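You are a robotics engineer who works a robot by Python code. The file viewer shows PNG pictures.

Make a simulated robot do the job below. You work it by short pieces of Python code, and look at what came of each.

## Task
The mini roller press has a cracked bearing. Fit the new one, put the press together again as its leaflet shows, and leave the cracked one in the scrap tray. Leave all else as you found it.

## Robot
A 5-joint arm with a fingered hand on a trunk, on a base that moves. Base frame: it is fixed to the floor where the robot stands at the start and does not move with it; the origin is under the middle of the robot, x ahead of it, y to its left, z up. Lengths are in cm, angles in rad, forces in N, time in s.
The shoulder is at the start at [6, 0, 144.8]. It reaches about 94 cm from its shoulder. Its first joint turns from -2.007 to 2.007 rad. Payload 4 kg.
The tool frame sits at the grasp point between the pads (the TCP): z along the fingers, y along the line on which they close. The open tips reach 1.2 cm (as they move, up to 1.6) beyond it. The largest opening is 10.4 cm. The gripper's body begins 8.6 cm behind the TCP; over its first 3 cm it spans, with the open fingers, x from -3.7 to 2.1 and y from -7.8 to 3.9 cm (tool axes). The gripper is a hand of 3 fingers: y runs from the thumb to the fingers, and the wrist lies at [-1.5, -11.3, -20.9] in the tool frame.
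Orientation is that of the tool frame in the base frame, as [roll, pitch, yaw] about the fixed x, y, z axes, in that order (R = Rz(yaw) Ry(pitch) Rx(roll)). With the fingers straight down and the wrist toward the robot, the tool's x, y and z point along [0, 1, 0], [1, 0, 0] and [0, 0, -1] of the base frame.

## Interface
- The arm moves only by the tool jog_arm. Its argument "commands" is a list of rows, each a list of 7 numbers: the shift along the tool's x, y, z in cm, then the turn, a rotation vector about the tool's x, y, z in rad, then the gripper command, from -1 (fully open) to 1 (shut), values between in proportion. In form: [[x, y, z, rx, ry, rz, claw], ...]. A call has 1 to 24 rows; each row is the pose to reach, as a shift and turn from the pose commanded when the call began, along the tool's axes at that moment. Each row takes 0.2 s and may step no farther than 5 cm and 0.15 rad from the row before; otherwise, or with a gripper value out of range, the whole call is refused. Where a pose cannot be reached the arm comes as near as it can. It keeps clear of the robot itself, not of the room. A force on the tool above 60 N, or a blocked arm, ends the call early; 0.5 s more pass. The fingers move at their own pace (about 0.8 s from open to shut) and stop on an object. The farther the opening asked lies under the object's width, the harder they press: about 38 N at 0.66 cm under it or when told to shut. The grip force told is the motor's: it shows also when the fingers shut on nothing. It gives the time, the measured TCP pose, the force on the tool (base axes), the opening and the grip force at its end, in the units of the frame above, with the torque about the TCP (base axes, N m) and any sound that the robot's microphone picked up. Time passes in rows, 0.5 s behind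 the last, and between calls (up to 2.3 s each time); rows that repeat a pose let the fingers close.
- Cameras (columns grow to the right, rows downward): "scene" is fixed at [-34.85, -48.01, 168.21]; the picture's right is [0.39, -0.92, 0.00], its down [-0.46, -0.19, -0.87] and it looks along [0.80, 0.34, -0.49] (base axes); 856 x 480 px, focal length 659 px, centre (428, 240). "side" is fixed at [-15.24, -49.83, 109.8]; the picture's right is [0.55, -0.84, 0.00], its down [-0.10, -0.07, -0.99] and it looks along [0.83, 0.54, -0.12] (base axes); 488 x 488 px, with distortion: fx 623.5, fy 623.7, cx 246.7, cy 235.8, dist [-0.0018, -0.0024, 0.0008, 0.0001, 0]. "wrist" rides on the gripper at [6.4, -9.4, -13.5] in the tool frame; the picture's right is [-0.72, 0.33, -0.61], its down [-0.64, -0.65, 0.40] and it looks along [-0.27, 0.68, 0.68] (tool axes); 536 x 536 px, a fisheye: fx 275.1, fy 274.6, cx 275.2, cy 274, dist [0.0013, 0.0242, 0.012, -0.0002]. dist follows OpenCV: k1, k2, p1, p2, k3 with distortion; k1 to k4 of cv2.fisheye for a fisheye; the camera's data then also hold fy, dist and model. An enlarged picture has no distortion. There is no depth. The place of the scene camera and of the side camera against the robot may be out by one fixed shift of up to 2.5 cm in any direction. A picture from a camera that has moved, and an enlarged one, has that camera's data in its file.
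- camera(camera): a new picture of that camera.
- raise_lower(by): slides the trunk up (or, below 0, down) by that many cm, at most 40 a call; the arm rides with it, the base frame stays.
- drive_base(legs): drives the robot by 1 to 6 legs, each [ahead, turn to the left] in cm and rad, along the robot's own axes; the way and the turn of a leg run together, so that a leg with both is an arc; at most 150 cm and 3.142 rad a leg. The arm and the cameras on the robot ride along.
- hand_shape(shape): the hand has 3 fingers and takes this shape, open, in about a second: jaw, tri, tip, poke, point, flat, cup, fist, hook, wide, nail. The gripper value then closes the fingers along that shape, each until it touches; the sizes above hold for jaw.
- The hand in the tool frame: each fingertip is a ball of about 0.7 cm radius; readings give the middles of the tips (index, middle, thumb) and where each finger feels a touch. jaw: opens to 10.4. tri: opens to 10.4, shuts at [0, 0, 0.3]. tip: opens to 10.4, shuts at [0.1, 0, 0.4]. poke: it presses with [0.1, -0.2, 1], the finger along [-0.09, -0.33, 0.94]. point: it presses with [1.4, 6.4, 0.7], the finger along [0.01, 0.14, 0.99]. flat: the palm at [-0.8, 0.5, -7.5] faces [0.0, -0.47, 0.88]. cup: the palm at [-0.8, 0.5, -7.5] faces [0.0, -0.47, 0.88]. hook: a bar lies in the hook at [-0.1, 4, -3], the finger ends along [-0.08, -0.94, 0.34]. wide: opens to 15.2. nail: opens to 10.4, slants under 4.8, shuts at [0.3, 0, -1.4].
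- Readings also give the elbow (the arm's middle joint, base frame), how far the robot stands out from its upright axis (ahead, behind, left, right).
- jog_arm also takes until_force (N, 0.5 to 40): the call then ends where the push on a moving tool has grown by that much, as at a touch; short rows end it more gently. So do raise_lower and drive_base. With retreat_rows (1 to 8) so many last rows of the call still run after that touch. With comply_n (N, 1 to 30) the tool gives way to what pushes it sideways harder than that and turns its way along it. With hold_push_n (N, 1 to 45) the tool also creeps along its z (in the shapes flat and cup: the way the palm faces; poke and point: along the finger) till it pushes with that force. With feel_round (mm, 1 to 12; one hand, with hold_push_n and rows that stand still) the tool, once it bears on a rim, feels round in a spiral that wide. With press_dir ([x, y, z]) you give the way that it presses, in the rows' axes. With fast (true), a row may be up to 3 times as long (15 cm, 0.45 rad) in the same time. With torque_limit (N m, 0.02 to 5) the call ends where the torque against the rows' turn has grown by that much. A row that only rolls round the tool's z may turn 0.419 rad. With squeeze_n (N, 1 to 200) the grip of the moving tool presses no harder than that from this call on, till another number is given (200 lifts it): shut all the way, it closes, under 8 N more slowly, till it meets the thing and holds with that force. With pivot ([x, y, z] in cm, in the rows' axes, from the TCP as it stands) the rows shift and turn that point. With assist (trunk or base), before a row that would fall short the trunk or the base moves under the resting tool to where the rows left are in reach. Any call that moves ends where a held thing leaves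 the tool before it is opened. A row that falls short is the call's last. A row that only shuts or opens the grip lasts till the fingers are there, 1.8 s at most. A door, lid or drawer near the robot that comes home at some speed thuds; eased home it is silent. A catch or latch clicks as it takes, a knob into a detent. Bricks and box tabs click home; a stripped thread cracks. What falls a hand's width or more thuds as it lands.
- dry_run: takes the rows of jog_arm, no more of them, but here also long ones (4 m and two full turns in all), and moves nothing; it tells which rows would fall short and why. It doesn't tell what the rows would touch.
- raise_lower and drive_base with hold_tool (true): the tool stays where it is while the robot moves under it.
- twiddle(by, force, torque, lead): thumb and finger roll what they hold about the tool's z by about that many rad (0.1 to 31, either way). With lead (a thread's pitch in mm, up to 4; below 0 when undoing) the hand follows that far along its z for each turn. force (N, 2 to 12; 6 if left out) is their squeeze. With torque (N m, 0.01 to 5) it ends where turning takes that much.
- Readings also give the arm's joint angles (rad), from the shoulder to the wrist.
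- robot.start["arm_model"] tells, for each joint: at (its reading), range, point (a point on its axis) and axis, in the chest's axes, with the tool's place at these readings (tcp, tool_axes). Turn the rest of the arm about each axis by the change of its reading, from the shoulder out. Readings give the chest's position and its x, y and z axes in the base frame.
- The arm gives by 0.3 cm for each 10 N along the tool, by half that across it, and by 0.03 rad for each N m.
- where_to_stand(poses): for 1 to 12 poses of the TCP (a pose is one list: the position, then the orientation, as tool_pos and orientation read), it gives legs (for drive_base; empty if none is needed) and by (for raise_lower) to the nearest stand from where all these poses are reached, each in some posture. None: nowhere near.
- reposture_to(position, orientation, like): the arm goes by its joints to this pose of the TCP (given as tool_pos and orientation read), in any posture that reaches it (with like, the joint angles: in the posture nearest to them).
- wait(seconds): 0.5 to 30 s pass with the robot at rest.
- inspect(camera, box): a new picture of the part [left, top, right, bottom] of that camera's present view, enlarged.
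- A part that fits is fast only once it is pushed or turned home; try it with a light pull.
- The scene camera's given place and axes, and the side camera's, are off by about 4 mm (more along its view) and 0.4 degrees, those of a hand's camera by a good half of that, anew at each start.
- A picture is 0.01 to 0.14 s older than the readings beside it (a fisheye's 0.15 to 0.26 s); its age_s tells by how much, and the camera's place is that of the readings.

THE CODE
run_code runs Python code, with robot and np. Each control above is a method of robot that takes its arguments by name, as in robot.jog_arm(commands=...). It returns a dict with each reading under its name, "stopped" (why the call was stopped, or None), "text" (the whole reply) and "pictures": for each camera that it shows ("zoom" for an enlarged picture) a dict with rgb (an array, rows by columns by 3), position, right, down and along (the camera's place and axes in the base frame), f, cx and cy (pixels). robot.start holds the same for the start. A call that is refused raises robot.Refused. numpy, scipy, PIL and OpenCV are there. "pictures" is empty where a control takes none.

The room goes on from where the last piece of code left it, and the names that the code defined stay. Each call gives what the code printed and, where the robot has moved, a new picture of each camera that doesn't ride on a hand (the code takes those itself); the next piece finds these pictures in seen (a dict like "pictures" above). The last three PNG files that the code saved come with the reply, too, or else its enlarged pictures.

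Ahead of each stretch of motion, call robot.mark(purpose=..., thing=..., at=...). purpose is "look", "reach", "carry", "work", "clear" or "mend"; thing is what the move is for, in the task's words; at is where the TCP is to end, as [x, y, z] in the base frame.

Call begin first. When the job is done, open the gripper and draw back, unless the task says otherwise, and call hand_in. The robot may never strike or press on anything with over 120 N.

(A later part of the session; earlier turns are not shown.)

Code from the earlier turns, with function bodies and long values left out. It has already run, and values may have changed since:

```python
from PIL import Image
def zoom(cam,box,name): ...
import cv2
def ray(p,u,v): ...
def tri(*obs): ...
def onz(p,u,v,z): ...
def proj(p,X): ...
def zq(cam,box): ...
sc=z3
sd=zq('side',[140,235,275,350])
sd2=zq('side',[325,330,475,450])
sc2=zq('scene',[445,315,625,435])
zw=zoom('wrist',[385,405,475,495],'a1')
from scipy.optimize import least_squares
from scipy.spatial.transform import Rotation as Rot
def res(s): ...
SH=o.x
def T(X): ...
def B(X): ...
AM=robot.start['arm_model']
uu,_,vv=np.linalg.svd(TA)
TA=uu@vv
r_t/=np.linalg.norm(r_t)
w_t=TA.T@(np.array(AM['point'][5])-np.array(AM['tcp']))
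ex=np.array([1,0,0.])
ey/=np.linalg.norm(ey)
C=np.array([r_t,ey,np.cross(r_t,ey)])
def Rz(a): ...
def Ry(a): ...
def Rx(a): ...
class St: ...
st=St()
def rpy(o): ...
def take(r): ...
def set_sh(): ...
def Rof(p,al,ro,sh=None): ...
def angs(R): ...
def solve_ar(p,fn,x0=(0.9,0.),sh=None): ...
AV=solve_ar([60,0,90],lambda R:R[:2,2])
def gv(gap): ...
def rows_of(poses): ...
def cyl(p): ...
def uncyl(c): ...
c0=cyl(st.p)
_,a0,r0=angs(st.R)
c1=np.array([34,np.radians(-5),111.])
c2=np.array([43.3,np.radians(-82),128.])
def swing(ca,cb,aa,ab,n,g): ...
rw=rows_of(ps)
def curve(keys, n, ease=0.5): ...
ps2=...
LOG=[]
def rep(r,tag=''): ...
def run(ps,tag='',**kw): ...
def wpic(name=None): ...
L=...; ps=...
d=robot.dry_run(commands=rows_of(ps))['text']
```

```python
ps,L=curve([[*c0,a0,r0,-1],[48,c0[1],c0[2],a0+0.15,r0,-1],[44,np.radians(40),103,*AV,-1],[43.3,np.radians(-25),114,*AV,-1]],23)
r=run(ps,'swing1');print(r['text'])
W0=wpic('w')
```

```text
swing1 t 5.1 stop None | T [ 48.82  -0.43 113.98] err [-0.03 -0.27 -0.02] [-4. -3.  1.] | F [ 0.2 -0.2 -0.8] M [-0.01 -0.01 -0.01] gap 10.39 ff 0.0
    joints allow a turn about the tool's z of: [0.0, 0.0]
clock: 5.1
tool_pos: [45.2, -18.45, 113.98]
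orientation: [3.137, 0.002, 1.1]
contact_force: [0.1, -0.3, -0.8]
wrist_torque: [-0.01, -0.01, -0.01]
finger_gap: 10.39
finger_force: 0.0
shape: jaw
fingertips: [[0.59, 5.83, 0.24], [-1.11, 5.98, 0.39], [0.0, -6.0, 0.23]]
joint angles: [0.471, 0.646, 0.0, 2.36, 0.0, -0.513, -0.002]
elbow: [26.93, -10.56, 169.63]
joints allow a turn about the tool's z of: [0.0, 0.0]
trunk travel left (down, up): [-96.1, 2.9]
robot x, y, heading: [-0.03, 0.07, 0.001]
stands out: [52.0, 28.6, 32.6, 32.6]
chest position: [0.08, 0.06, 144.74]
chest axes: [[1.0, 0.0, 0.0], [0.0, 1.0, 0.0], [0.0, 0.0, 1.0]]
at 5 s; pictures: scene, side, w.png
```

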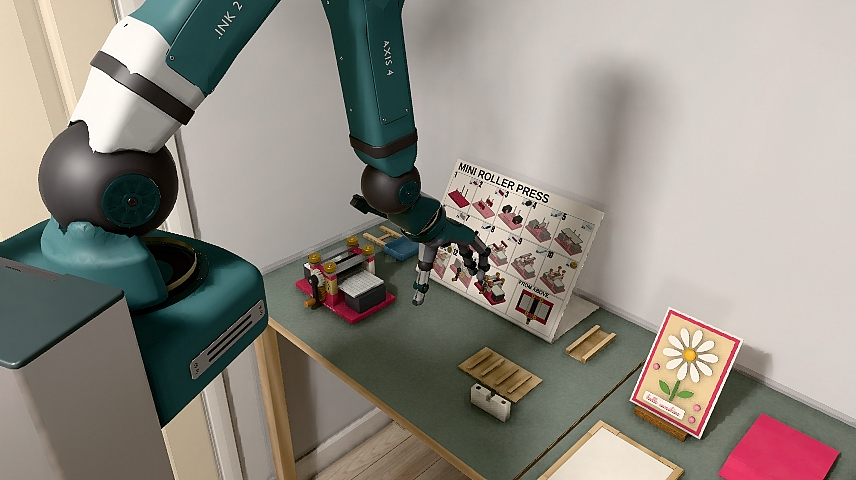

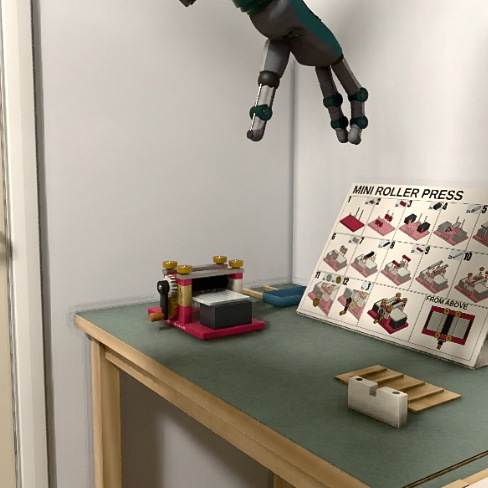

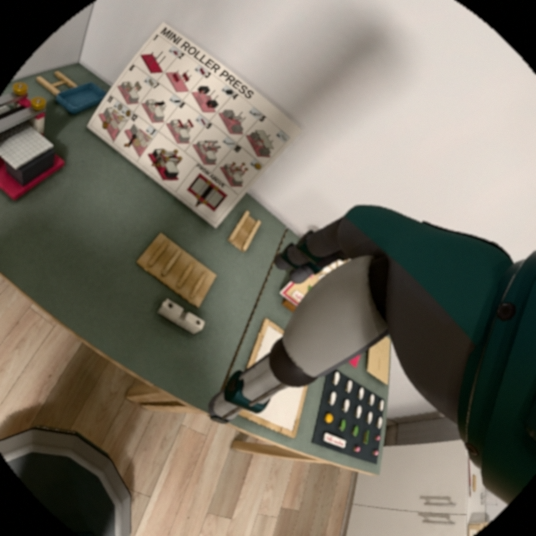

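```python
zb=zoom('wrist',[0,340,260,536],'a1')
zn=zoom('wrist',[130,225,240,340],'a2')
zh=zoom('side',[225,0,385,160],'a3')
```

```text
a1 (536, 536, 3) {'position': array([ 39.75,  -8.33, 127.67]), 'right': array([-0.04, -0.79,  0.62]), 'down': array([-0.87, -0.28, -0.41]), 'along': array([ 0.49, -0.55, -0.68]), 'f': 256.7, 'cx': 550.3, 'cy': -14.7, 'age_s': 0.206}
a2 (536, 536, 3) {'position': array([ 39.75,  -8.33, 127.67]), 'right': array([-0.04, -0.79,  0.62]), 'down': array([-0.87, -0.28, -0.41]), 'along': array([ 0.49, -0.55, -0.68]), 'f': 1142.3, 'cx': 680.3, 'cy': 227.0, 'age_s': 0.206}
a3 (488, 488, 3) {'position': array([-15.24, -49.83, 109.8 ]), 'right': array([ 0.55, -0.84,  0.  ]), 'down': array([-0.1 , -0.07, -0.99]), 'along': array([ 0.83,  0.54, -0.12]), 'f': 1898.5, 'cx': 66.3, 'cy': 718.7, 'age_s': 0.074}
at 5 s; pictures: a1.png, a2.png, a3.png
```

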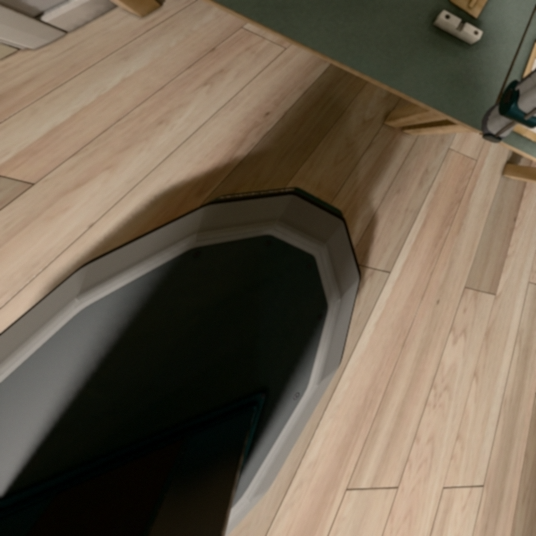

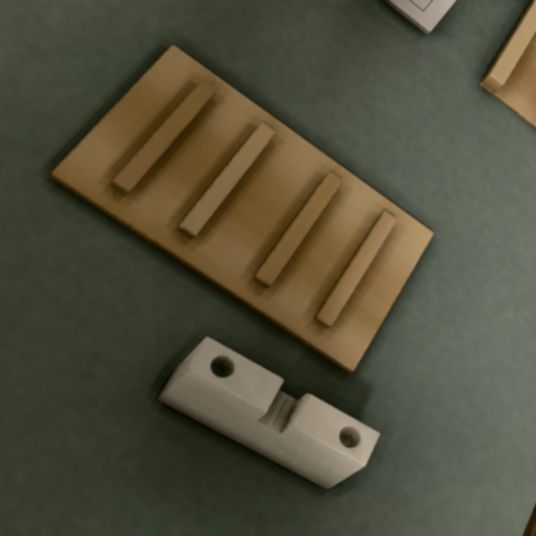

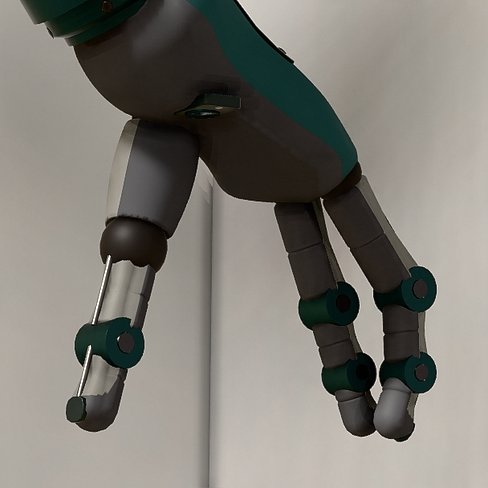

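```python
for z in (15,25):
    print(z,[onz(zb,*uv,z)[:2].round(1).tolist() for uv in [(0,335),(85,265),(205,203),(293,188),(341,212),(360,275),(341,362),(270,480)]])
print('legs',[T(onz(zb,*uv,0))[:2].round(1).tolist() for uv in [(385,124),(398,108),(403,130),(503,175),(507,163),(141,17),(163,6)]])
print('edge',[T(onz(zb,*uv,80))[:2].round(1).tolist() for uv in [(218,0),(350,70),(480,132)]])
# bearing etc. from the wrist vs fixed
for n,uv,X in [('holeL',(222,366),[56.18,-20.06,82.16]),('holeR',(350,437),[54.4,-25.52,82.12]),('b1',(52,175),[64.14,-12.99,78.76]),('b2',(353,370),[58.83,-26.69,78.62]),('b3',(434,234),[66.98,-30.05,78.63]),('b4',(173,45),[72.57,-16.23,78.66])]:
    print(n,onz(zn,*uv,X[2]+1.7)-X)
zh2=zoom('scene',[400,230,500,320],'a1')
tips=st.mp+np.array(r['fingertips'])@st.mR.T
print(proj(zh,tips-SH),proj(zh2,tips-SH))
```

```text
15 [[12.4, 25.3], [20.0, 20.7], [27.6, 8.4], [28.5, -6.9], [21.5, -19.5], [6.8, -28.1], [-8.4, -28.3], [-21.0, -20.2]]
25 [[14.9, 22.3], [21.7, 18.1], [28.7, 6.9], [29.5, -7.0], [23.1, -18.5], [9.7, -26.3], [-4.1, -26.5], [-15.6, -19.1]]
legs [[51.0, -9.2], [57.4, -10.1], [51.5, -16.3], [50.5, -65.8], [55.2, -65.9], [52.1, 65.8], [56.7, 65.3]]
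edge [[49.1, 26.1], [48.3, 9.2], [48.2, -13.3]]
holeL [ 1.55 -0.35  1.7 ]
holeR [ 1.45 -0.45  1.7 ]
b1 [ 1.69 -0.3   1.7 ]
b2 [ 1.47 -0.49  1.7 ]
b3 [ 1.54 -0.6   1.7 ]
b4 [ 1.71 -0.47  1.7 ]
a1 (480, 856, 3) {'position': array([-34.85, -48.01, 168.21]), 'right': array([ 0.39, -0.92,  0.  ]), 'down': array([-0.46, -0.19, -0.87]), 'along': array([ 0.8 ,  0.34, -0.49]), 'f': 3516.8, 'cx': 310.7, 'cy': 53.3, 'age_s': 0.087}
[[363.89 424.86]
 [397.15 427.76]
 [ 93.4  420.15]] [[557.05 229.6 ]
 [600.52 255.71]
 [262.77 387.65]]
at 5 s; pictures: a1.png
```

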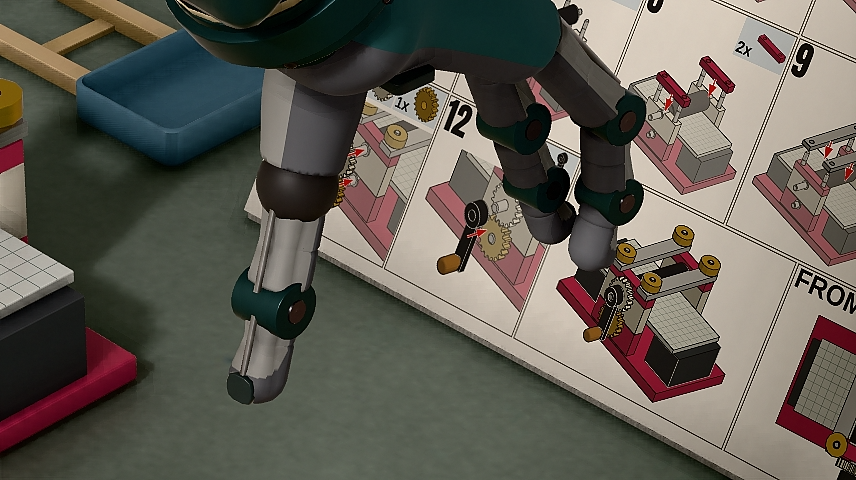

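```python
SH=np.array([1.5,-0.35,1.7])
hl,hr=onz(zn,222,366,83.8),onz(zn,350,437,83.8);print('new bearing',T((hl+hr)/2),np.degrees(np.arctan2(*T(hl-hr)[1::-1]))-90,np.linalg.norm(hl-hr))
def resync():
    st.p=st.mp.copy();st.R=st.mR.copy();set_sh()
def base_pose(r):
    x,y,h=r['robot x, y, heading'];return np.r_[T([x,y,0])[:2],np.degrees(h)+21.7]
ps,L=curve([[*cyl(st.p),*AV,-1],[44.4,np.radians(-83),128,*AV,-1]],13)
d=robot.dry_run(commands=rows_of(ps))['text'];print(L,d)
if 'every row' in d:
    run(ps,'swing2')
    r=robot.drive_base(legs=[[31.2,1.192],[10.2,0]]);take(r);resync();rep(r,'drive');print(base_pose(r),T(st.sh))
```

```text
new bearing [61.36 -0.56 83.8 ] 2.7701921780729037 5.870202410580217
9.311493997990473 every row is in reach
fingertips at the last pose, as now bent (base frame): [[12.4, -49.7, 127.9], [10.7, -50.0, 127.8], [10.8, -38.1, 128.0]]
swing2 t 8.2 stop None | T [ 26.86 -36.72 128.1 ] err [-0.08 -0.11  0.1 ] [-6.  1.  0.] | F [ 0.1 -0.4 -1.8] M [-0.01  0.01  0.  ] gap 10.39 ff 0.1
    joints allow a turn about the tool's z of: [0.0, 0.0]
drive t 12.9 stop None | T [ 60.8   45.95 128.07] err [0. 0. 0.] [0. 0. 0.] | F [-0.  -0.2 -0.1] M [-0.    0.01  0.01] gap 10.39 ff 0.0
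[16.69 34.83 90.  ] [ 16.78  40.72 144.72]
at 13 s; pictures: scene, side
```

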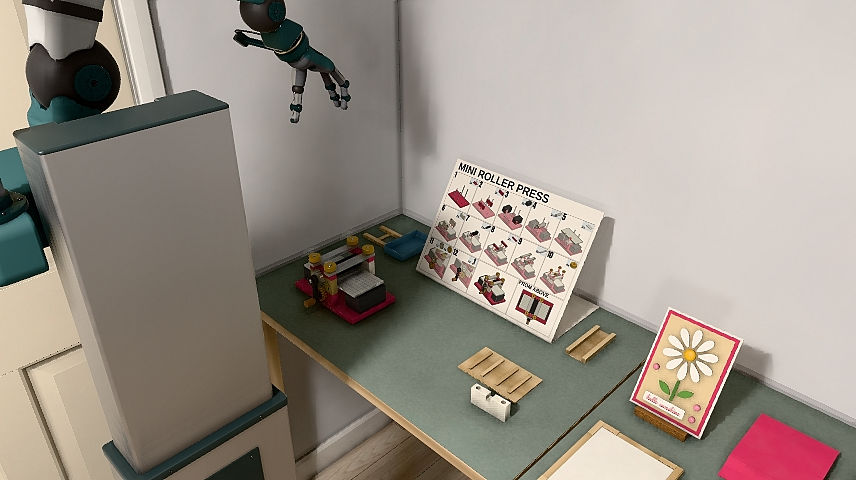

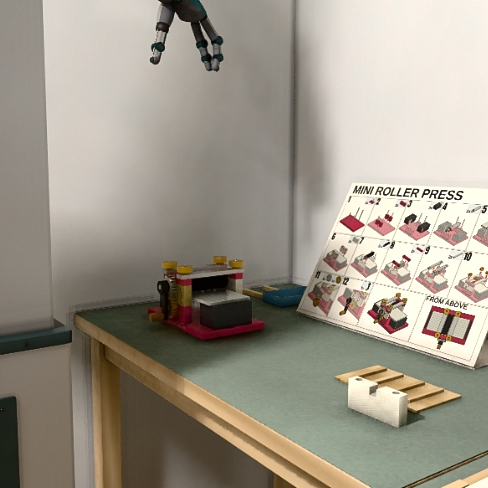

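```python
def zat(cam,X,half,name=None,full=None):
    # enlarged picture centred on the true base-frame point X
    if cam=='wrist': p=full if full is not None else wpic(); c=proj(p,X)[0]
    else: p=robot.start['pictures'][cam]; c=proj(p,np.array(X)-SH)[0]
    H,W=p['rgb'].shape[:2]
    hx,hy=(half*W/H,half)
    cx=np.clip(c[0],hx,W-hx);cy=np.clip(c[1],hy,H-hy)
    z=zq(cam,[int(round(cx-hx)),int(round(cy-hy)),int(round(cx+hx)),int(round(cy+hy))])
    if cam!='wrist': z['position']=z['position']+SH
    if name: Image.fromarray(z['rgb']).save(name+'.png')
    return z
PC=B([66.3,48.8,91])
V1=zat('wrist',PC,48,'a1')
r=robot.hand_shape(shape='tip');take(r);rep(r,'tip');print(r['fingertips'])
r=robot.raise_lower(by=-27);take(r);rep(r,'lower');resync()
W2=wpic('w');V2=zat('wrist',PC,85,'a2',W2)
```

```text
tip t 13.8 stop None | T [ 60.69  45.92 128.18] err [-0.11 -0.03  0.11] [-1.  0.  0.] | F [ 0.2  0.2 -0.2] M [ 0.02 -0.    0.04] gap 10.26 ff 0.2
[[0.13, 5.66, 0.26], [-0.91, -0.44, -4.53], [0.0, -6.0, 0.23]]
lower t 17.5 stop None | T [ 60.69  46.03 101.21] err [ -0.11   0.09 -26.86] [-1.  0.  0.] | F [-0.4 -0.9 -0.5] M [ 0.02 -0.    0.  ] gap 10.4 ff 0.1
at 18 s; pictures: scene, side, a1.png, w.png, a2.png
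```

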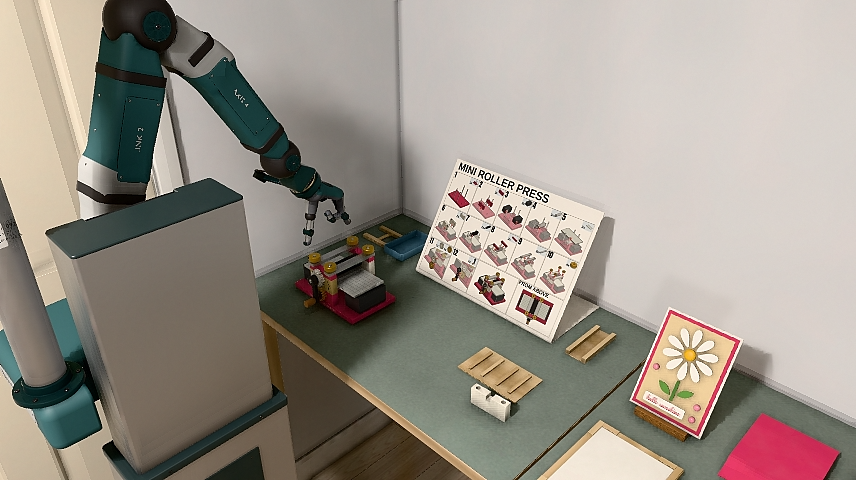

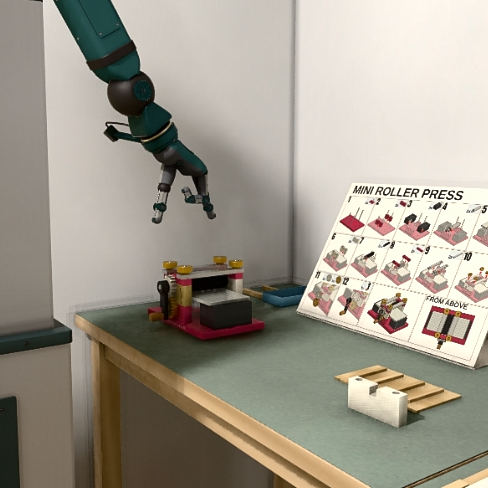

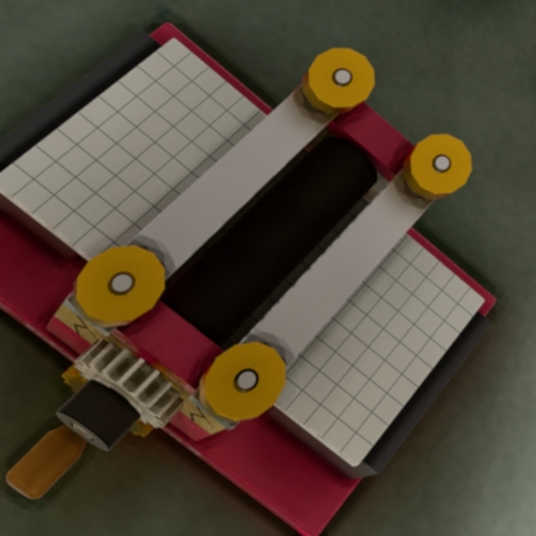

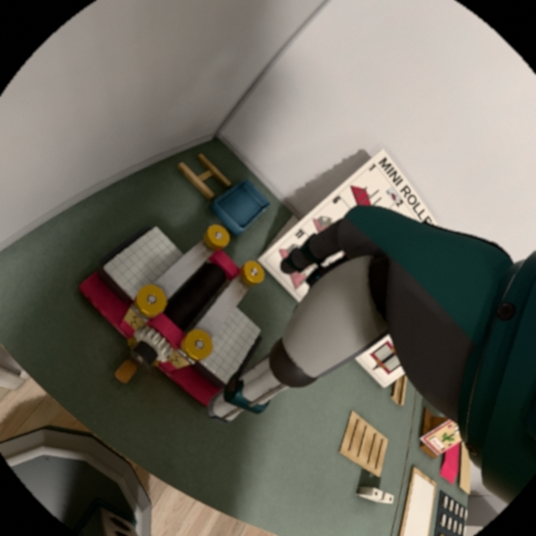

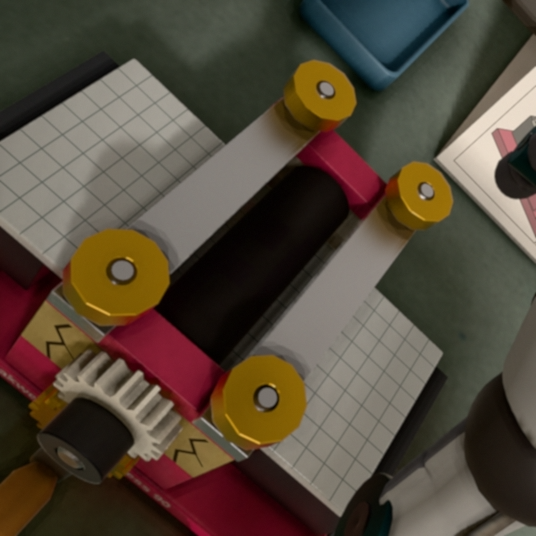

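```python
def blob(p,uv,rad=14,thr=None):
    # centre of the bright grey disc near uv
    im=p['rgb'].astype(float);b=im.min(2)
    u,v=map(int,uv);sub=b[v-rad:v+rad+1,u-rad:u+rad+1]
    c=b[v-2:v+3,u-2:u+3].mean();m=(sub>(thr or 0.72*c)).astype(np.uint8)
    n,lab=cv2.connectedComponents(m);m=lab==lab[rad,rad]
    yy,xx=np.nonzero(m);return np.array([xx.mean()+u-rad,yy.mean()+v-rad]),m.sum()
names=['NL','NR','FL','FR']
o1=dict(zip(names,[(122,283),(246,380),(342,77),(442,163)]));o2=dict(zip(names,[(122,271),(267,398),(326,89),(426,190)]))
PT={}
for n in names:
    a_,s1=blob(V1,o1[n]);b_,s2=blob(V2,o2[n]);o1[n]=a_;o2[n]=b_
    X,e=tri((V1,*a_),(V2,*b_));PT[n]=X;print(n,a_,b_,s1,s2,T(X),e)
F1=zat('side',B([62,47,93]),41,'a1');F2=zat('scene',B([64,47,95]),40,'a2')
for n in names: print(n,proj(F1,PT[n]),proj(F2,PT[n]))
tips=st.mp+np.array(st.r['fingertips'])@st.mR.T
F3=zat('side',st.mp+[0,0,2],41,'a3');print(proj(F3,tips))
```

```text
NL [121.52 282.53] [122.05 269.86] 237 313 [60.88 52.67 92.57] [0.004, 0.004]
NR [246.41 379.66] [267.18 397.13] 220 271 [60.83 46.88 92.43] [0.009, 0.009]
FL [342.34  76.31] [326.3   88.45] 138 122 [72.14 52.51 92.35] [0.026, 0.026]
FR [441.88 162.54] [426.   191.27] 129 132 [72.15 46.68 92.16] [0.034, 0.034]
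NL [[126.65 240.18]] [[274.36 272.68]]
NR [[214.67 269.3 ]] [[367.74 331.86]]
FL [[427.13 216.23]] [[505.58 175.73]]
FR [[524.29 244.85]] [[601.69 231.42]]
[[398.43 302.91]
 [246.48 153.95]
 [ 72.71 327.64]]
at 18 s; pictures: a1.png, a2.png, a3.png
```

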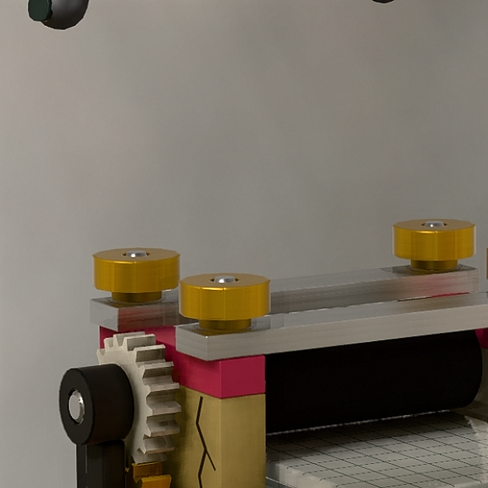

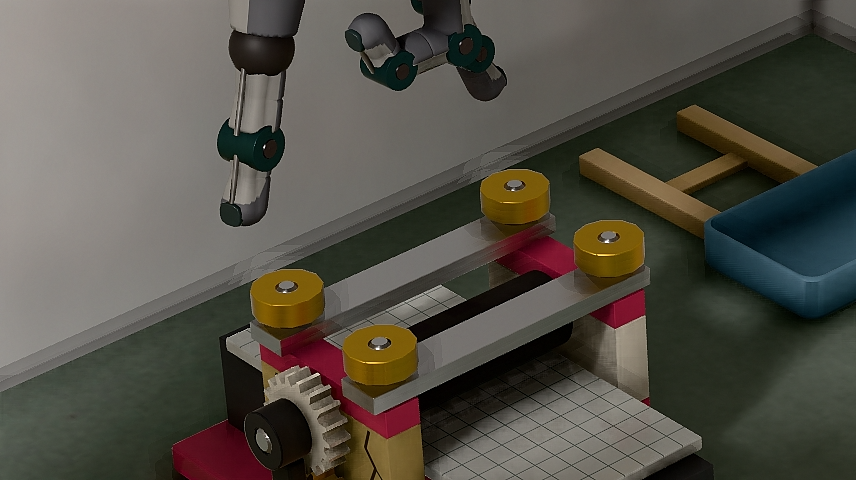

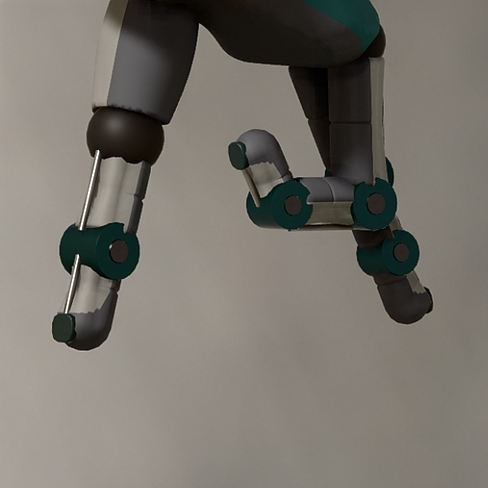

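```python
def raw(z):
    z=dict(z);z['position']=z['position']-SH;return z
SH0=SH.copy()
POSES={}   # id -> (p,R) measured
POSES['s0']=(np.array(robot.start['tool_pos']),rpy(robot.start['orientation']))
POSES['s1']=(LOG[0][3],LOG[0][4])
POSES['s2']=(V1['position'],None);POSES['s3']=(st.mp.copy(),st.mR.copy())
OBS=[]  # (cam, pic, poseid, point name, uv, sigma px)
def ob(cam,pic,pid,name,uv,s=1.0): OBS.append((cam,pic,pid,name,np.array(uv,float),s))
for n in names:
    ob('wrist',V1,'s2',n,o1[n],0.7);ob('wrist',V2,'s3',n,o2[n],0.7)
for n,uv in zip(names,[(286,286),(379,342),(514,184),(609,236)]): ob('scene',raw(F2),None,n,blob(F2,uv,12)[0],0.8)
for n,uv in zip(names,[(136.5,252),(222.5,277),(434,222.5)]): ob('side',raw(F1),None,n,uv,1.2)
TIPS={}
def tipob(cam,pic,pid,ft,uvs,s):
    for i,uv in enumerate(uvs):
        if uv is None: continue
        k=f'tip{pid}{i}';TIPS[k]=(pid,np.array(ft[i],float));ob(cam,pic,pid if cam=='wrist' else None,k,uv,s)
ftj=[[0.59,5.83,0.24],[-1.11,5.98,0.39],[0,-6.0,0.23]];ftt=st.r['fingertips']
tipob('side',zh,'s1',ftj,[(356,418),(394,421),(97,410)],3);tipob('scene',zh2,'s1',ftj,[(549,222),(592,247),(262,379)],4)
tipob('side',raw(F3),'s3',ftt,[(405,298),(258,152),(85,324)],3);tipob('scene',raw(F2),'s3',ftt,[(485,80),(372,35),(245,202)],3)
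FREE={}
for n,a_,b_,c_ in [('hL',(202,291),(111,209),(222,366)),('hR',(301,348),(231,253),(350,437)),('b1',(120,206),(31,200),(52,175)),('b2',(348,349),(298,311),(353,370)),('b3',(459,261),(443,262),(434,234)),('b4',(232,127),(172,163),(173,45))]:
    FREE[n]=tri((sc2,*a_),(sd2,*b_))[0]+SH;ob('scene',sc2,None,n,a_,1.2);ob('side',sd2,None,n,b_,1.2);ob('wrist',zn,'s1',n,c_,1.2)
for n,a_,b_,c_ in [('baseNR',(397,424),(228,393),(263,402)),('baseFR',(569,326),(449,351),(391,484)),('shaft',(230,265),(71,224),(210,120))]:
    FREE[n]=tri((sc,*a_),(sd,*b_))[0]+SH;ob('scene',sc,None,n,a_,2);ob('side',sd,None,n,b_,2);ob('wrist',zw,'s0',n,c_,3)
CAL={'wrist':np.zeros(6),'side':np.r_[SH,0,0,0],'scene':np.r_[SH,0,0,0]}
def fix(cam,p,cal=None,noise=None):
    c=(cal or CAL)[cam];q=dict(p);A=np.array([p['right'],p['down'],p['along']],float).T
    if cam=='wrist':
        pos=np.array(p['position'])+A@c[:3];A=A@Rot.from_rotvec(c[3:]).as_matrix()
        if noise is not None: pos=pos+noise[:3];A=Rot.from_rotvec(noise[3:]).as_matrix()@A
    else: pos=np.array(p['position'])+c[:3];A=Rot.from_rotvec(c[3:]).as_matrix()@A
    q['position']=pos;q['right'],q['down'],q['along']=A.T;return q
def posts_of(x):
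    cu,cv,cz,yaw,du,dv=x;Rr=Rz(yaw)
    return {n:B(np.array([cu,cv,cz])+Rr@[su*du/2,sv*dv/2,0]) for n,su,sv in [('NL',-1,1),('NR',-1,-1),('FL',1,1),('FR',1,-1)]}
PX=np.array([66.4,49.6,92.2,0,11.2,5.8])
def bundle(verbose=True):
    global PX
    pids=list(POSES);fn=list(FREE)
    x0=np.r_[CAL['wrist'],CAL['side'],CAL['scene'],PX,np.zeros(6*len(pids)),np.array([FREE[k] for k in fn]).ravel()]
    def un(x):
        cal={'wrist':x[:6],'side':x[6:12],'scene':x[12:18]};nz={k:x[24+6*i:30+6*i] for i,k in enumerate(pids)}
        pts=posts_of(x[18:24]);o=24+6*len(pids)
        for i,k in enumerate(fn): pts[k]=x[o+3*i:o+3*i+3]
        for k,(pid,ft) in TIPS.items():
            pts[k]=POSES[pid][0]+nz[pid][:3]+Rot.from_rotvec(nz[pid][3:]).as_matrix()@POSES[pid][1]@ft
        return cal,nz,pts
    def f(x):
        cal,nz,pts=un(x);r=[]
        for cam,pic,pid,n,uv,s in OBS: r.append((proj(fix(cam,pic,cal,nz.get(pid)),pts[n])[0]-uv)/s)
        r+=[x[:3]/0.2,x[3:6]/0.004,(x[6:9]-x[12:15])/0.5,x[9:12]/0.006,x[15:18]/0.006]
        for k in pids: r+=[nz[k][:3]/0.06,nz[k][3:]/0.0012]
        return np.concatenate(r)
    o=least_squares(f,x0,x_scale=np.where(np.abs(x0)>-1,1,1),loss='soft_l1',f_scale=2);cal,nz,pts=un(o.x)
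    CAL.update({k:v.copy() for k,v in cal.items()});PX=o.x[18:24].copy()
    for k in fn: FREE[k]=pts[k].copy()
    sd_=np.sqrt(np.diag(np.linalg.pinv(o.jac.T@o.jac)))
    if verbose:
        for k in CAL: print(k,CAL[k][:3].round(2),(CAL[k][3:]*1000).round(1))
        print('press',PX.round(3),np.degrees(PX[3]),'sd',sd_[18:24].round(3),'cost',o.cost,len(o.fun))
        print([(OBS[i][0],OBS[i][3],o.fun[2*i:2*i+2].round(1).tolist()) for i in range(len(OBS)) if np.abs(o.fun[2*i:2*i+2]).max()>2])
    return nz
nz=bundle()
for k in FREE: print(k,T(FREE[k]))
zt_=zoom('wrist',[250,220,340,310],'a1');print(proj(fix('wrist',zt_),tips),proj(zt_,tips))
```

```text
wrist [-0.15  0.15  0.  ] [ 0.2 -1.3 -1.2]
side [ 0.53 -0.41  1.35] [-1.4 -4.1 -1.8]
scene [ 0.24 -0.52  2.08] [-0.2 -2.  -0.5]
press [66.46 49.68 91.97 -0.01 11.26  5.85] -0.8122992448904843 sd [0.11 0.14 0.09 0.   0.04 0.02] cost 14.5080566512734 147
[]
hL [61.07  2.44 83.46]
hR [61.35 -3.43 83.47]
b1 [65.98 12.11 79.99]
b2 [65.94 -2.89 79.97]
b3 [74.82 -3.03 80.03]
b4 [75.01 12.08 80.01]
baseNR [59.65 38.53 81.25]
baseFR [72.91 38.51 81.38]
shaft [57.07 49.61 87.98]
a1 (536, 536, 3) {'position': array([ 66.12,  29.09, 114.74]), 'right': array([ 0.1 , -0.78,  0.61]), 'down': array([-0.81, -0.42, -0.41]), 'along': array([ 0.58, -0.46, -0.68]), 'f': 1589.3, 'cx': 148.3, 'cy': 322.4, 'age_s': 0.211}
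[[ 231.17  274.56]
 [ 463.    561.23]
 [-171.56 1168.95]] [[ 218.31  285.18]
 [ 444.79  577.26]
 [-189.85 1186.87]]
at 18 s; pictures: a1.png
```

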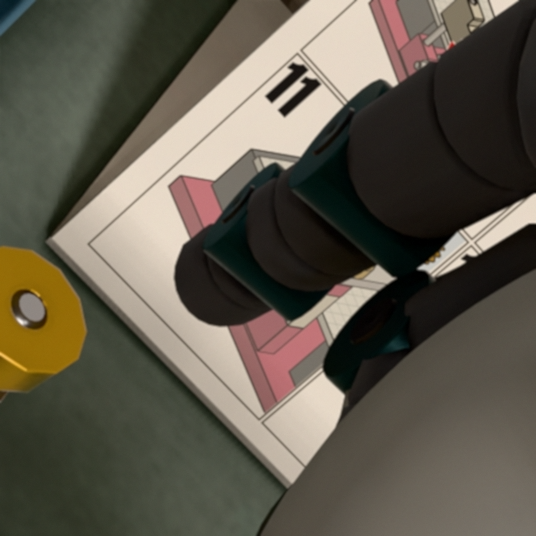

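```python
tipob('wrist',zt_,'s3',ftt,[(227,274),None,None],3);bundle()
POST=posts_of(PX)
def line(p1,ar1,g1,n,ease=0.7,p0=None,ar0=None,g0=None,gfrac=1.0):
    p0=st.p if p0 is None else np.array(p0);ar0=np.array(angs(st.R)[1:] if ar0 is None else ar0);g0=st.g if g0 is None else g0;out=[]
    for t in np.linspace(0,1,n+1)[1:]:
        s=(1-ease)*t+ease*(3*t*t-2*t**3);p=p0+(np.array(p1)-p0)*s;ar=ar0+(np.array(ar1)-ar0)*s
        out.append((p,Rof(p,*ar),g0+(g1-g0)*min(1,t/gfrac)))
    return out
def zfix(cam,X,half,name=None,full=None):
    z=zat(cam,X,half,name,full)
    return fix(cam,z if cam=='wrist' else raw(z))
def tipsW(): return st.mp+np.array(st.r['fingertips'])@st.mR.T
tgt=POST['NR'].copy();tgt[2]=92.5
robot.mark(purpose='reach',thing='thumb nut',at=tgt.tolist())
r=run(line(tgt,AV,gv(4.2),8,gfrac=0.5),'to NR');print(r['fingertips'],T(tipsW()))
A1=zfix('side',tgt,41,'a1');A2=zfix('scene',tgt,40,'a2');A3=zfix('wrist',tgt,60,'a3')
for A in (A1,A2,A3): print(proj(A,tipsW()).round(0).tolist(),proj(A,POST['NR']))
```

```text
wrist [-0.1   0.17 -0.02] [ 0.1 -1.5 -1.2]
side [ 0.54 -0.4   1.34] [-1.6 -4.5 -1.8]
scene [ 0.22 -0.5   2.07] [-0.3 -2.1 -0.7]
press [66.45 49.64 91.99 -0.01 11.26  5.85] -0.8110662061183758 sd [0.08 0.07 0.08 0.   0.03 0.02] cost 14.663615838716321 149
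[]
to NR t 19.6 stop None | T [60.73 46.72 92.44] err [-0.05 -0.07 -0.06] [-1.  2. -0.] | F [-0.6  0.2 -0.2] M [-0.06 -0.    0.01] gap 3.97 ff 0.0
    joints allow a turn about the tool's z of: [0.0, 0.0]
[[-0.06, 2.84, 0.47], [-0.89, -0.43, -4.69], [0.01, -2.89, 0.29]] [[63.56 46.96 91.97]
 [60.4  45.81 97.13]
 [57.85 46.43 92.15]]
[[328.0, 245.0], [257.0, 92.0], [175.0, 259.0]] [[253.35 253.26]]
[[494.0, 223.0], [437.0, 146.0], [382.0, 281.0]] [[438.65 251.36]]
[[324.0, 127.0], [536.0, 211.0], [194.0, 412.0]] [[261.18 246.84]]
at 20 s; pictures: scene, side, a1.png, a2.png, a3.png
```

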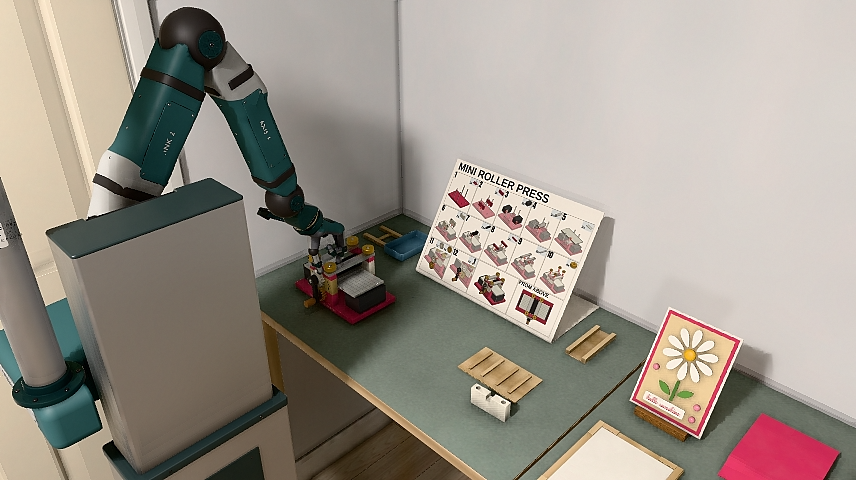

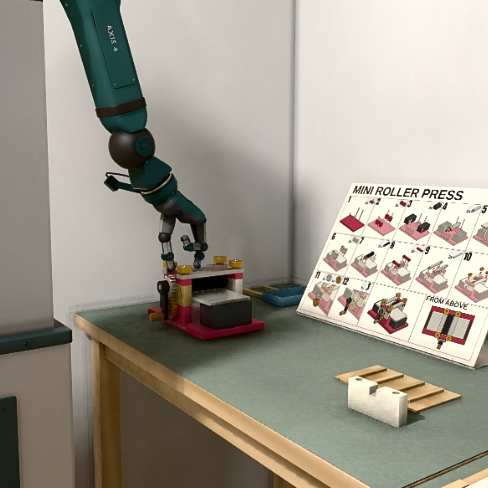

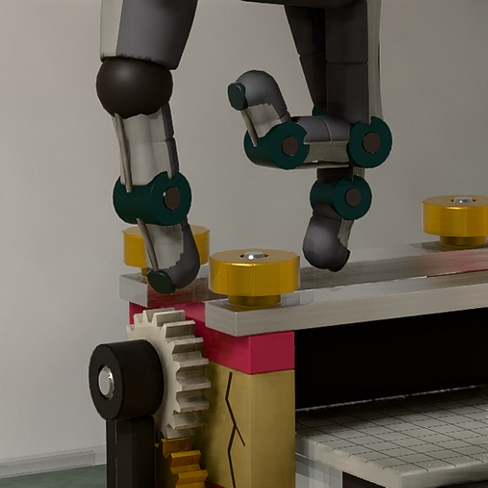

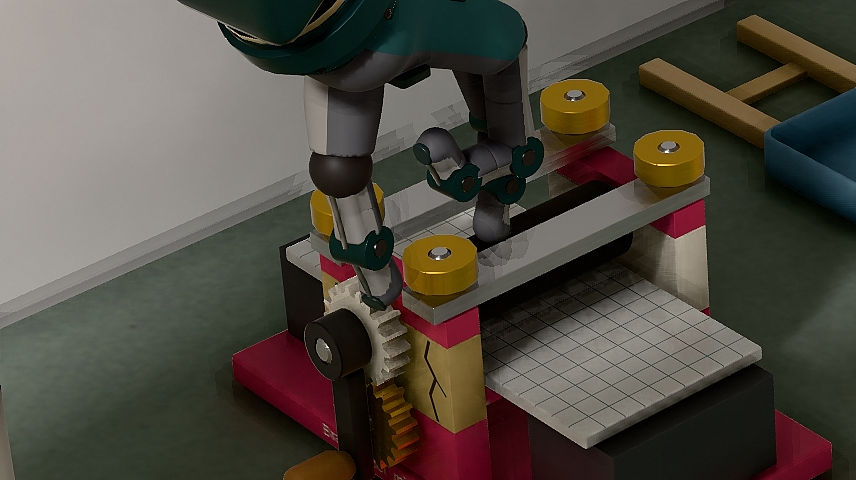

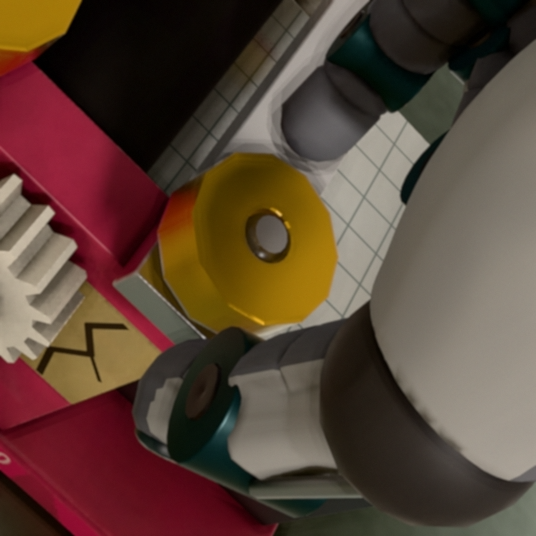

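```python
def rawz(cam,X,half,name=None):
    z=zat(cam,X,half,name);return z if cam=='wrist' else raw(z)
R1=rawz('side',tgt,41);R2=rawz('scene',tgt,40);R3=rawz('wrist',tgt,60);R4=rawz('wrist',tgt+[0,0,0],110,'a1')
POSES['s4']=(st.mp.copy(),st.mR.copy());ft=st.r['fingertips']
ob('wrist',R3,'s4','NR',blob(R3,(273,234),24)[0],1.0);print(OBS[-1][4])
ob('side',R1,None,'NR',(254,255),1.2);ob('scene',R2,None,'NR',blob(R2,(439,252),12)[0],0.8)
tipob('wrist',R3,'s4',ft,[(327,115),None,None],4);tipob('side',R1,'s4',ft,[(327,246),(257,93),(175,262)],3);tipob('scene',R2,'s4',ft,[(492,220),(436,147),(381,283)],3)
nz=bundle();print(nz)
POST=posts_of(PX);print({k:T(v) for k,v in POST.items()},T(st.p),T(st.mp))
print(proj(fix('wrist',R4),POST['NL']),proj(fix('wrist',R4),POST['FL']))
```

```text
[271.54 234.31]
wrist [-0.19  0.3  -0.03] [ 2.3  0.5 -1.1]
side [ 0.56 -0.36  1.37] [-1.5 -4.2 -2.2]
scene [ 0.24 -0.44  2.06] [-0.2 -2.1 -1.2]
press [66.47 49.62 92.01 -0.01 11.26  5.84] -0.7627062709247384 sd [0.07 0.06 0.06 0.   0.03 0.02] cost 24.798544900560962 175
[]
{'s0': array([-0.  ,  0.01, -0.  ,  0.  ,  0.  ,  0.  ]), 's1': array([-0.  ,  0.02,  0.04,  0.  ,  0.  ,  0.  ]), 's2': array([ 0.04, -0.03,  0.01, -0.  , -0.  , -0.  ]), 's3': array([ 0.02, -0.02, -0.  , -0.  , -0.  ,  0.  ]), 's4': array([-0.06,  0.01, -0.04,  0.  ,  0.  , -0.  ])}
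{'NL': array([60.88, 52.62, 92.01]), 'NR': array([60.8 , 46.77, 92.01]), 'FL': array([72.14, 52.47, 92.01]), 'FR': array([72.06, 46.62, 92.01])} [60.78 46.8  92.5 ] [60.73 46.72 92.44]
[[140.71 101.91]] [[295.29 -33.96]]
at 20 s; pictures: a1.png
```

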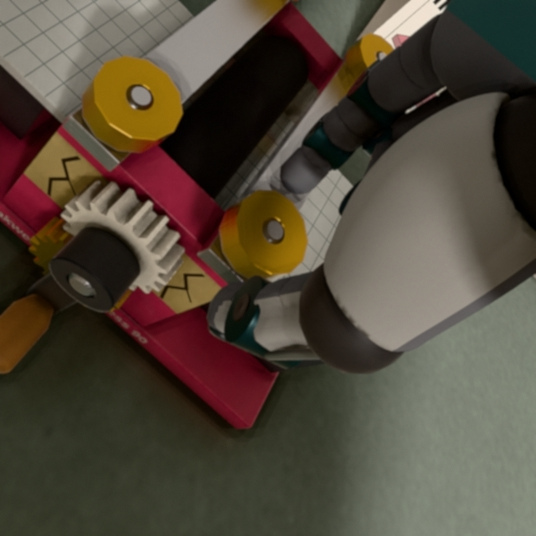

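```python
tgt=POST['NR'].copy();tgt[2]=91.9
r=run(line(tgt,AV,gv(3.5),2),'down');print(r['fingertips'],T(tipsW()))
robot.mark(purpose='work',thing='thumb nut',at=tgt.tolist())
Bf=zfix('side',POST['NR'],41)
r=robot.twiddle(by=-6.28,lead=-2.0,force=8);take(r);rep(r,'tw');print(r['fingertips'])
A1=zfix('side',POST['NR'],41,'a1');A3=zfix('wrist',POST['NR'],60,'a3')
Image.fromarray(np.hstack([Bf['rgb'][180:340,150:350],A1['rgb'][180:340,150:350]])).resize((1200,480),Image.LANCZOS).save('a2.png')
```

```text
down t 20.5 stop None | T [60.75 46.65 91.85] err [-0.05 -0.13 -0.05] [-1.  2.  1.] | F [0.7 0.8 0. ] M [ 0.01  0.   -0.01] gap 3.22 ff 0.0
    joints allow a turn about the tool's z of: [0.0, 0.0]
[[0.14, 2.21, 0.45], [-0.92, -0.42, -4.78], [0.04, -2.09, 0.22]] [[62.93 47.01 91.4 ]
 [60.43 45.7  96.63]
 [58.66 46.47 91.63]]
tw t 23.5 stop the wrist has no room to roll | T [60.84 46.87 91.75] err [ 0.04  0.09 -0.15] [-1.  2.  1.] | F [ 0.6  1.1 -0.5] M [0.01 0.   0.06] gap 2.41 ff 7.4
    mean force: [1.26, 0.32, 0.19]
    touch: [[-0.14, 1.44, 0.45], -, [0.0, -1.32, 0.28]]
    fingers rolled: 0.0
    strokes: 0
    stopped: the wrist has no room to roll
[[0.05, 1.95, 0.44], [-0.87, -0.31, -5.87], [-0.03, -1.85, 0.18]]
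at 24 s; pictures: scene, side, a1.png, a3.png, a2.png
```

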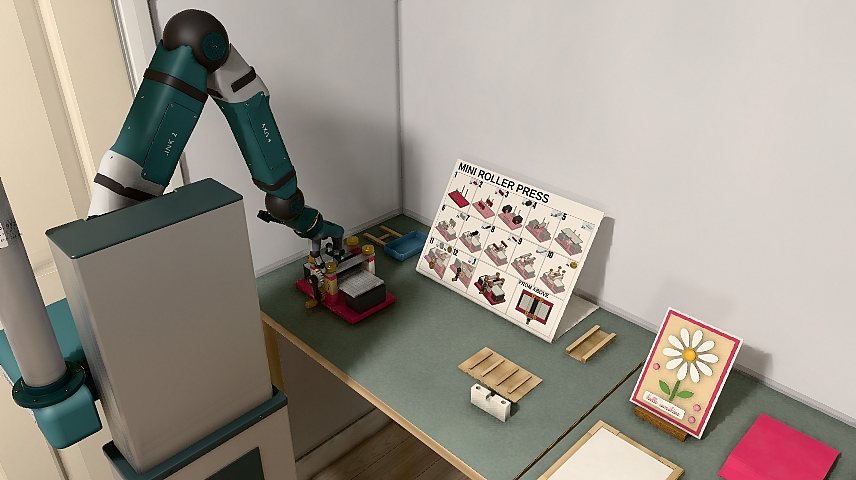

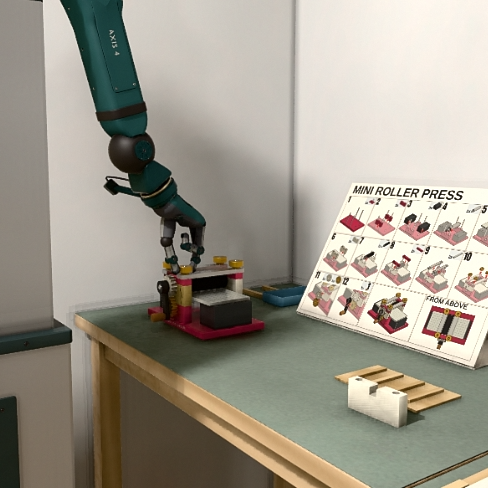

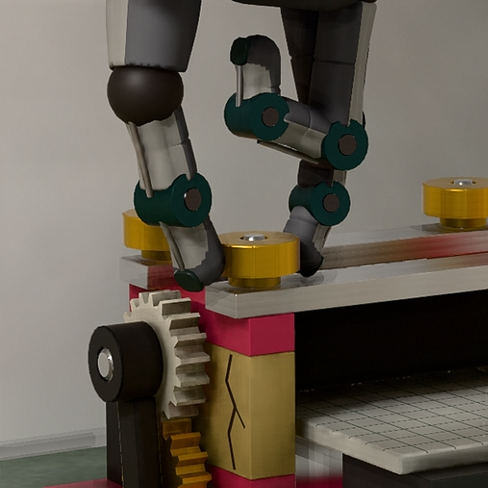

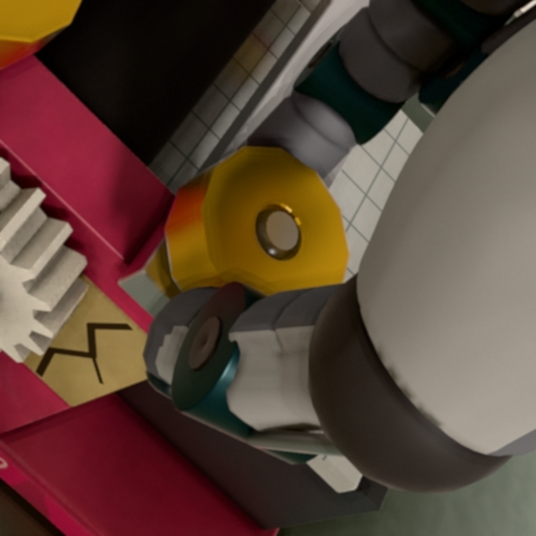

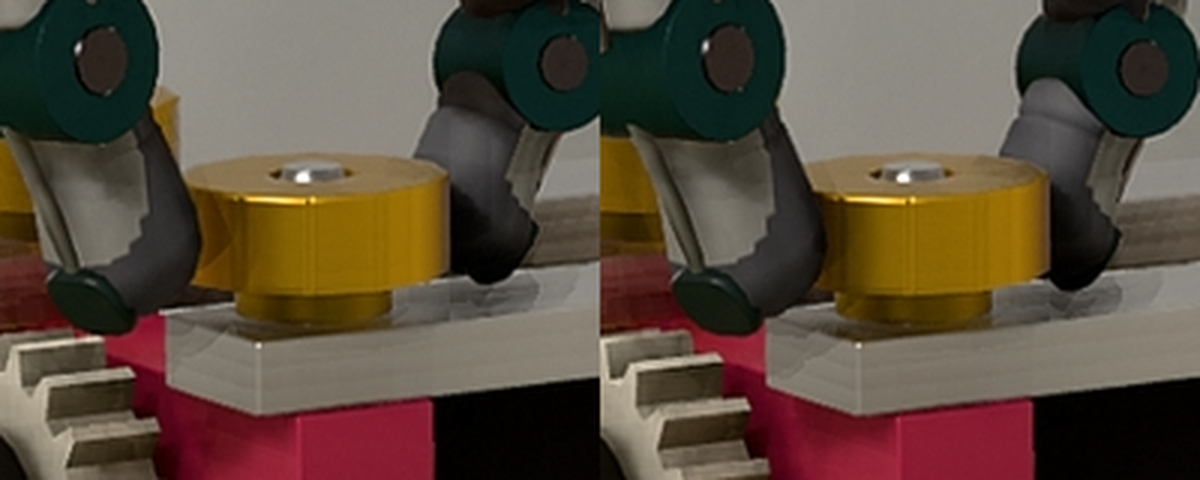

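```python
print(st.r['text'])
z=zoom('scene',[520,235,600,315],'a1')
Image.fromarray(z['rgb'][60:400,250:600]).resize((1050,1020),Image.LANCZOS).save('a1.png')
z=zq('side',[406,240,488,322]);Image.fromarray(z['rgb'][80:400,60:488]).resize((1284,960),Image.LANCZOS).save('a2.png')
z=zq('side',[325,195,407,277]);Image.fromarray(z['rgb'][40:260,70:430]).resize((1260,770),Image.LANCZOS).save('a3.png')
```

```text
clock: 23.5
tool_pos: [73.86, 21.05, 91.75]
orientation: [-3.14, 0.002, 1.296]
contact_force: [1.0, 0.8, -0.5]
mean force: [1.26, 0.32, 0.19]
wrist_torque: [0.01, 0.0, 0.06]
finger_gap: 2.41
finger_force: 7.4
shape: tip
fingertips: [[0.05, 1.95, 0.44], [-0.87, -0.31, -5.87], [-0.03, -1.85, 0.18]]
touch: [[-0.14, 1.44, 0.45], -, [0.0, -1.32, 0.28]]
joint angles: [1.466, 0.506, 0.0, 2.354, 0.0, -0.363, -0.002]
elbow: [49.7, 26.28, 145.91]
trunk travel left (down, up): [-69.1, 29.9]
robot x, y, heading: [28.38, 26.19, 1.192]
stands out: [28.6, 28.6, 32.6, 48.5]
chest position: [28.28, 26.07, 117.95]
chest axes: [[0.3718, 0.9283, -0.0001], [-0.9283, 0.3718, 0.0002], [0.0002, 0.0, 1.0]]
fingers rolled: 0.0
strokes: 0
stopped: the wrist has no room to roll
a1 (480, 856, 3) {'position': array([-34.85, -48.01, 168.21]), 'right': array([ 0.39, -0.92,  0.  ]), 'down': array([-0.46, -0.19, -0.87]), 'along': array([ 0.8 ,  0.34, -0.49]), 'f': 3956.4, 'cx': -364.0, 'cy': 30.0, 'age_s': 0.112}
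at 28 s; pictures: a1.png, a2.png, a3.png
```

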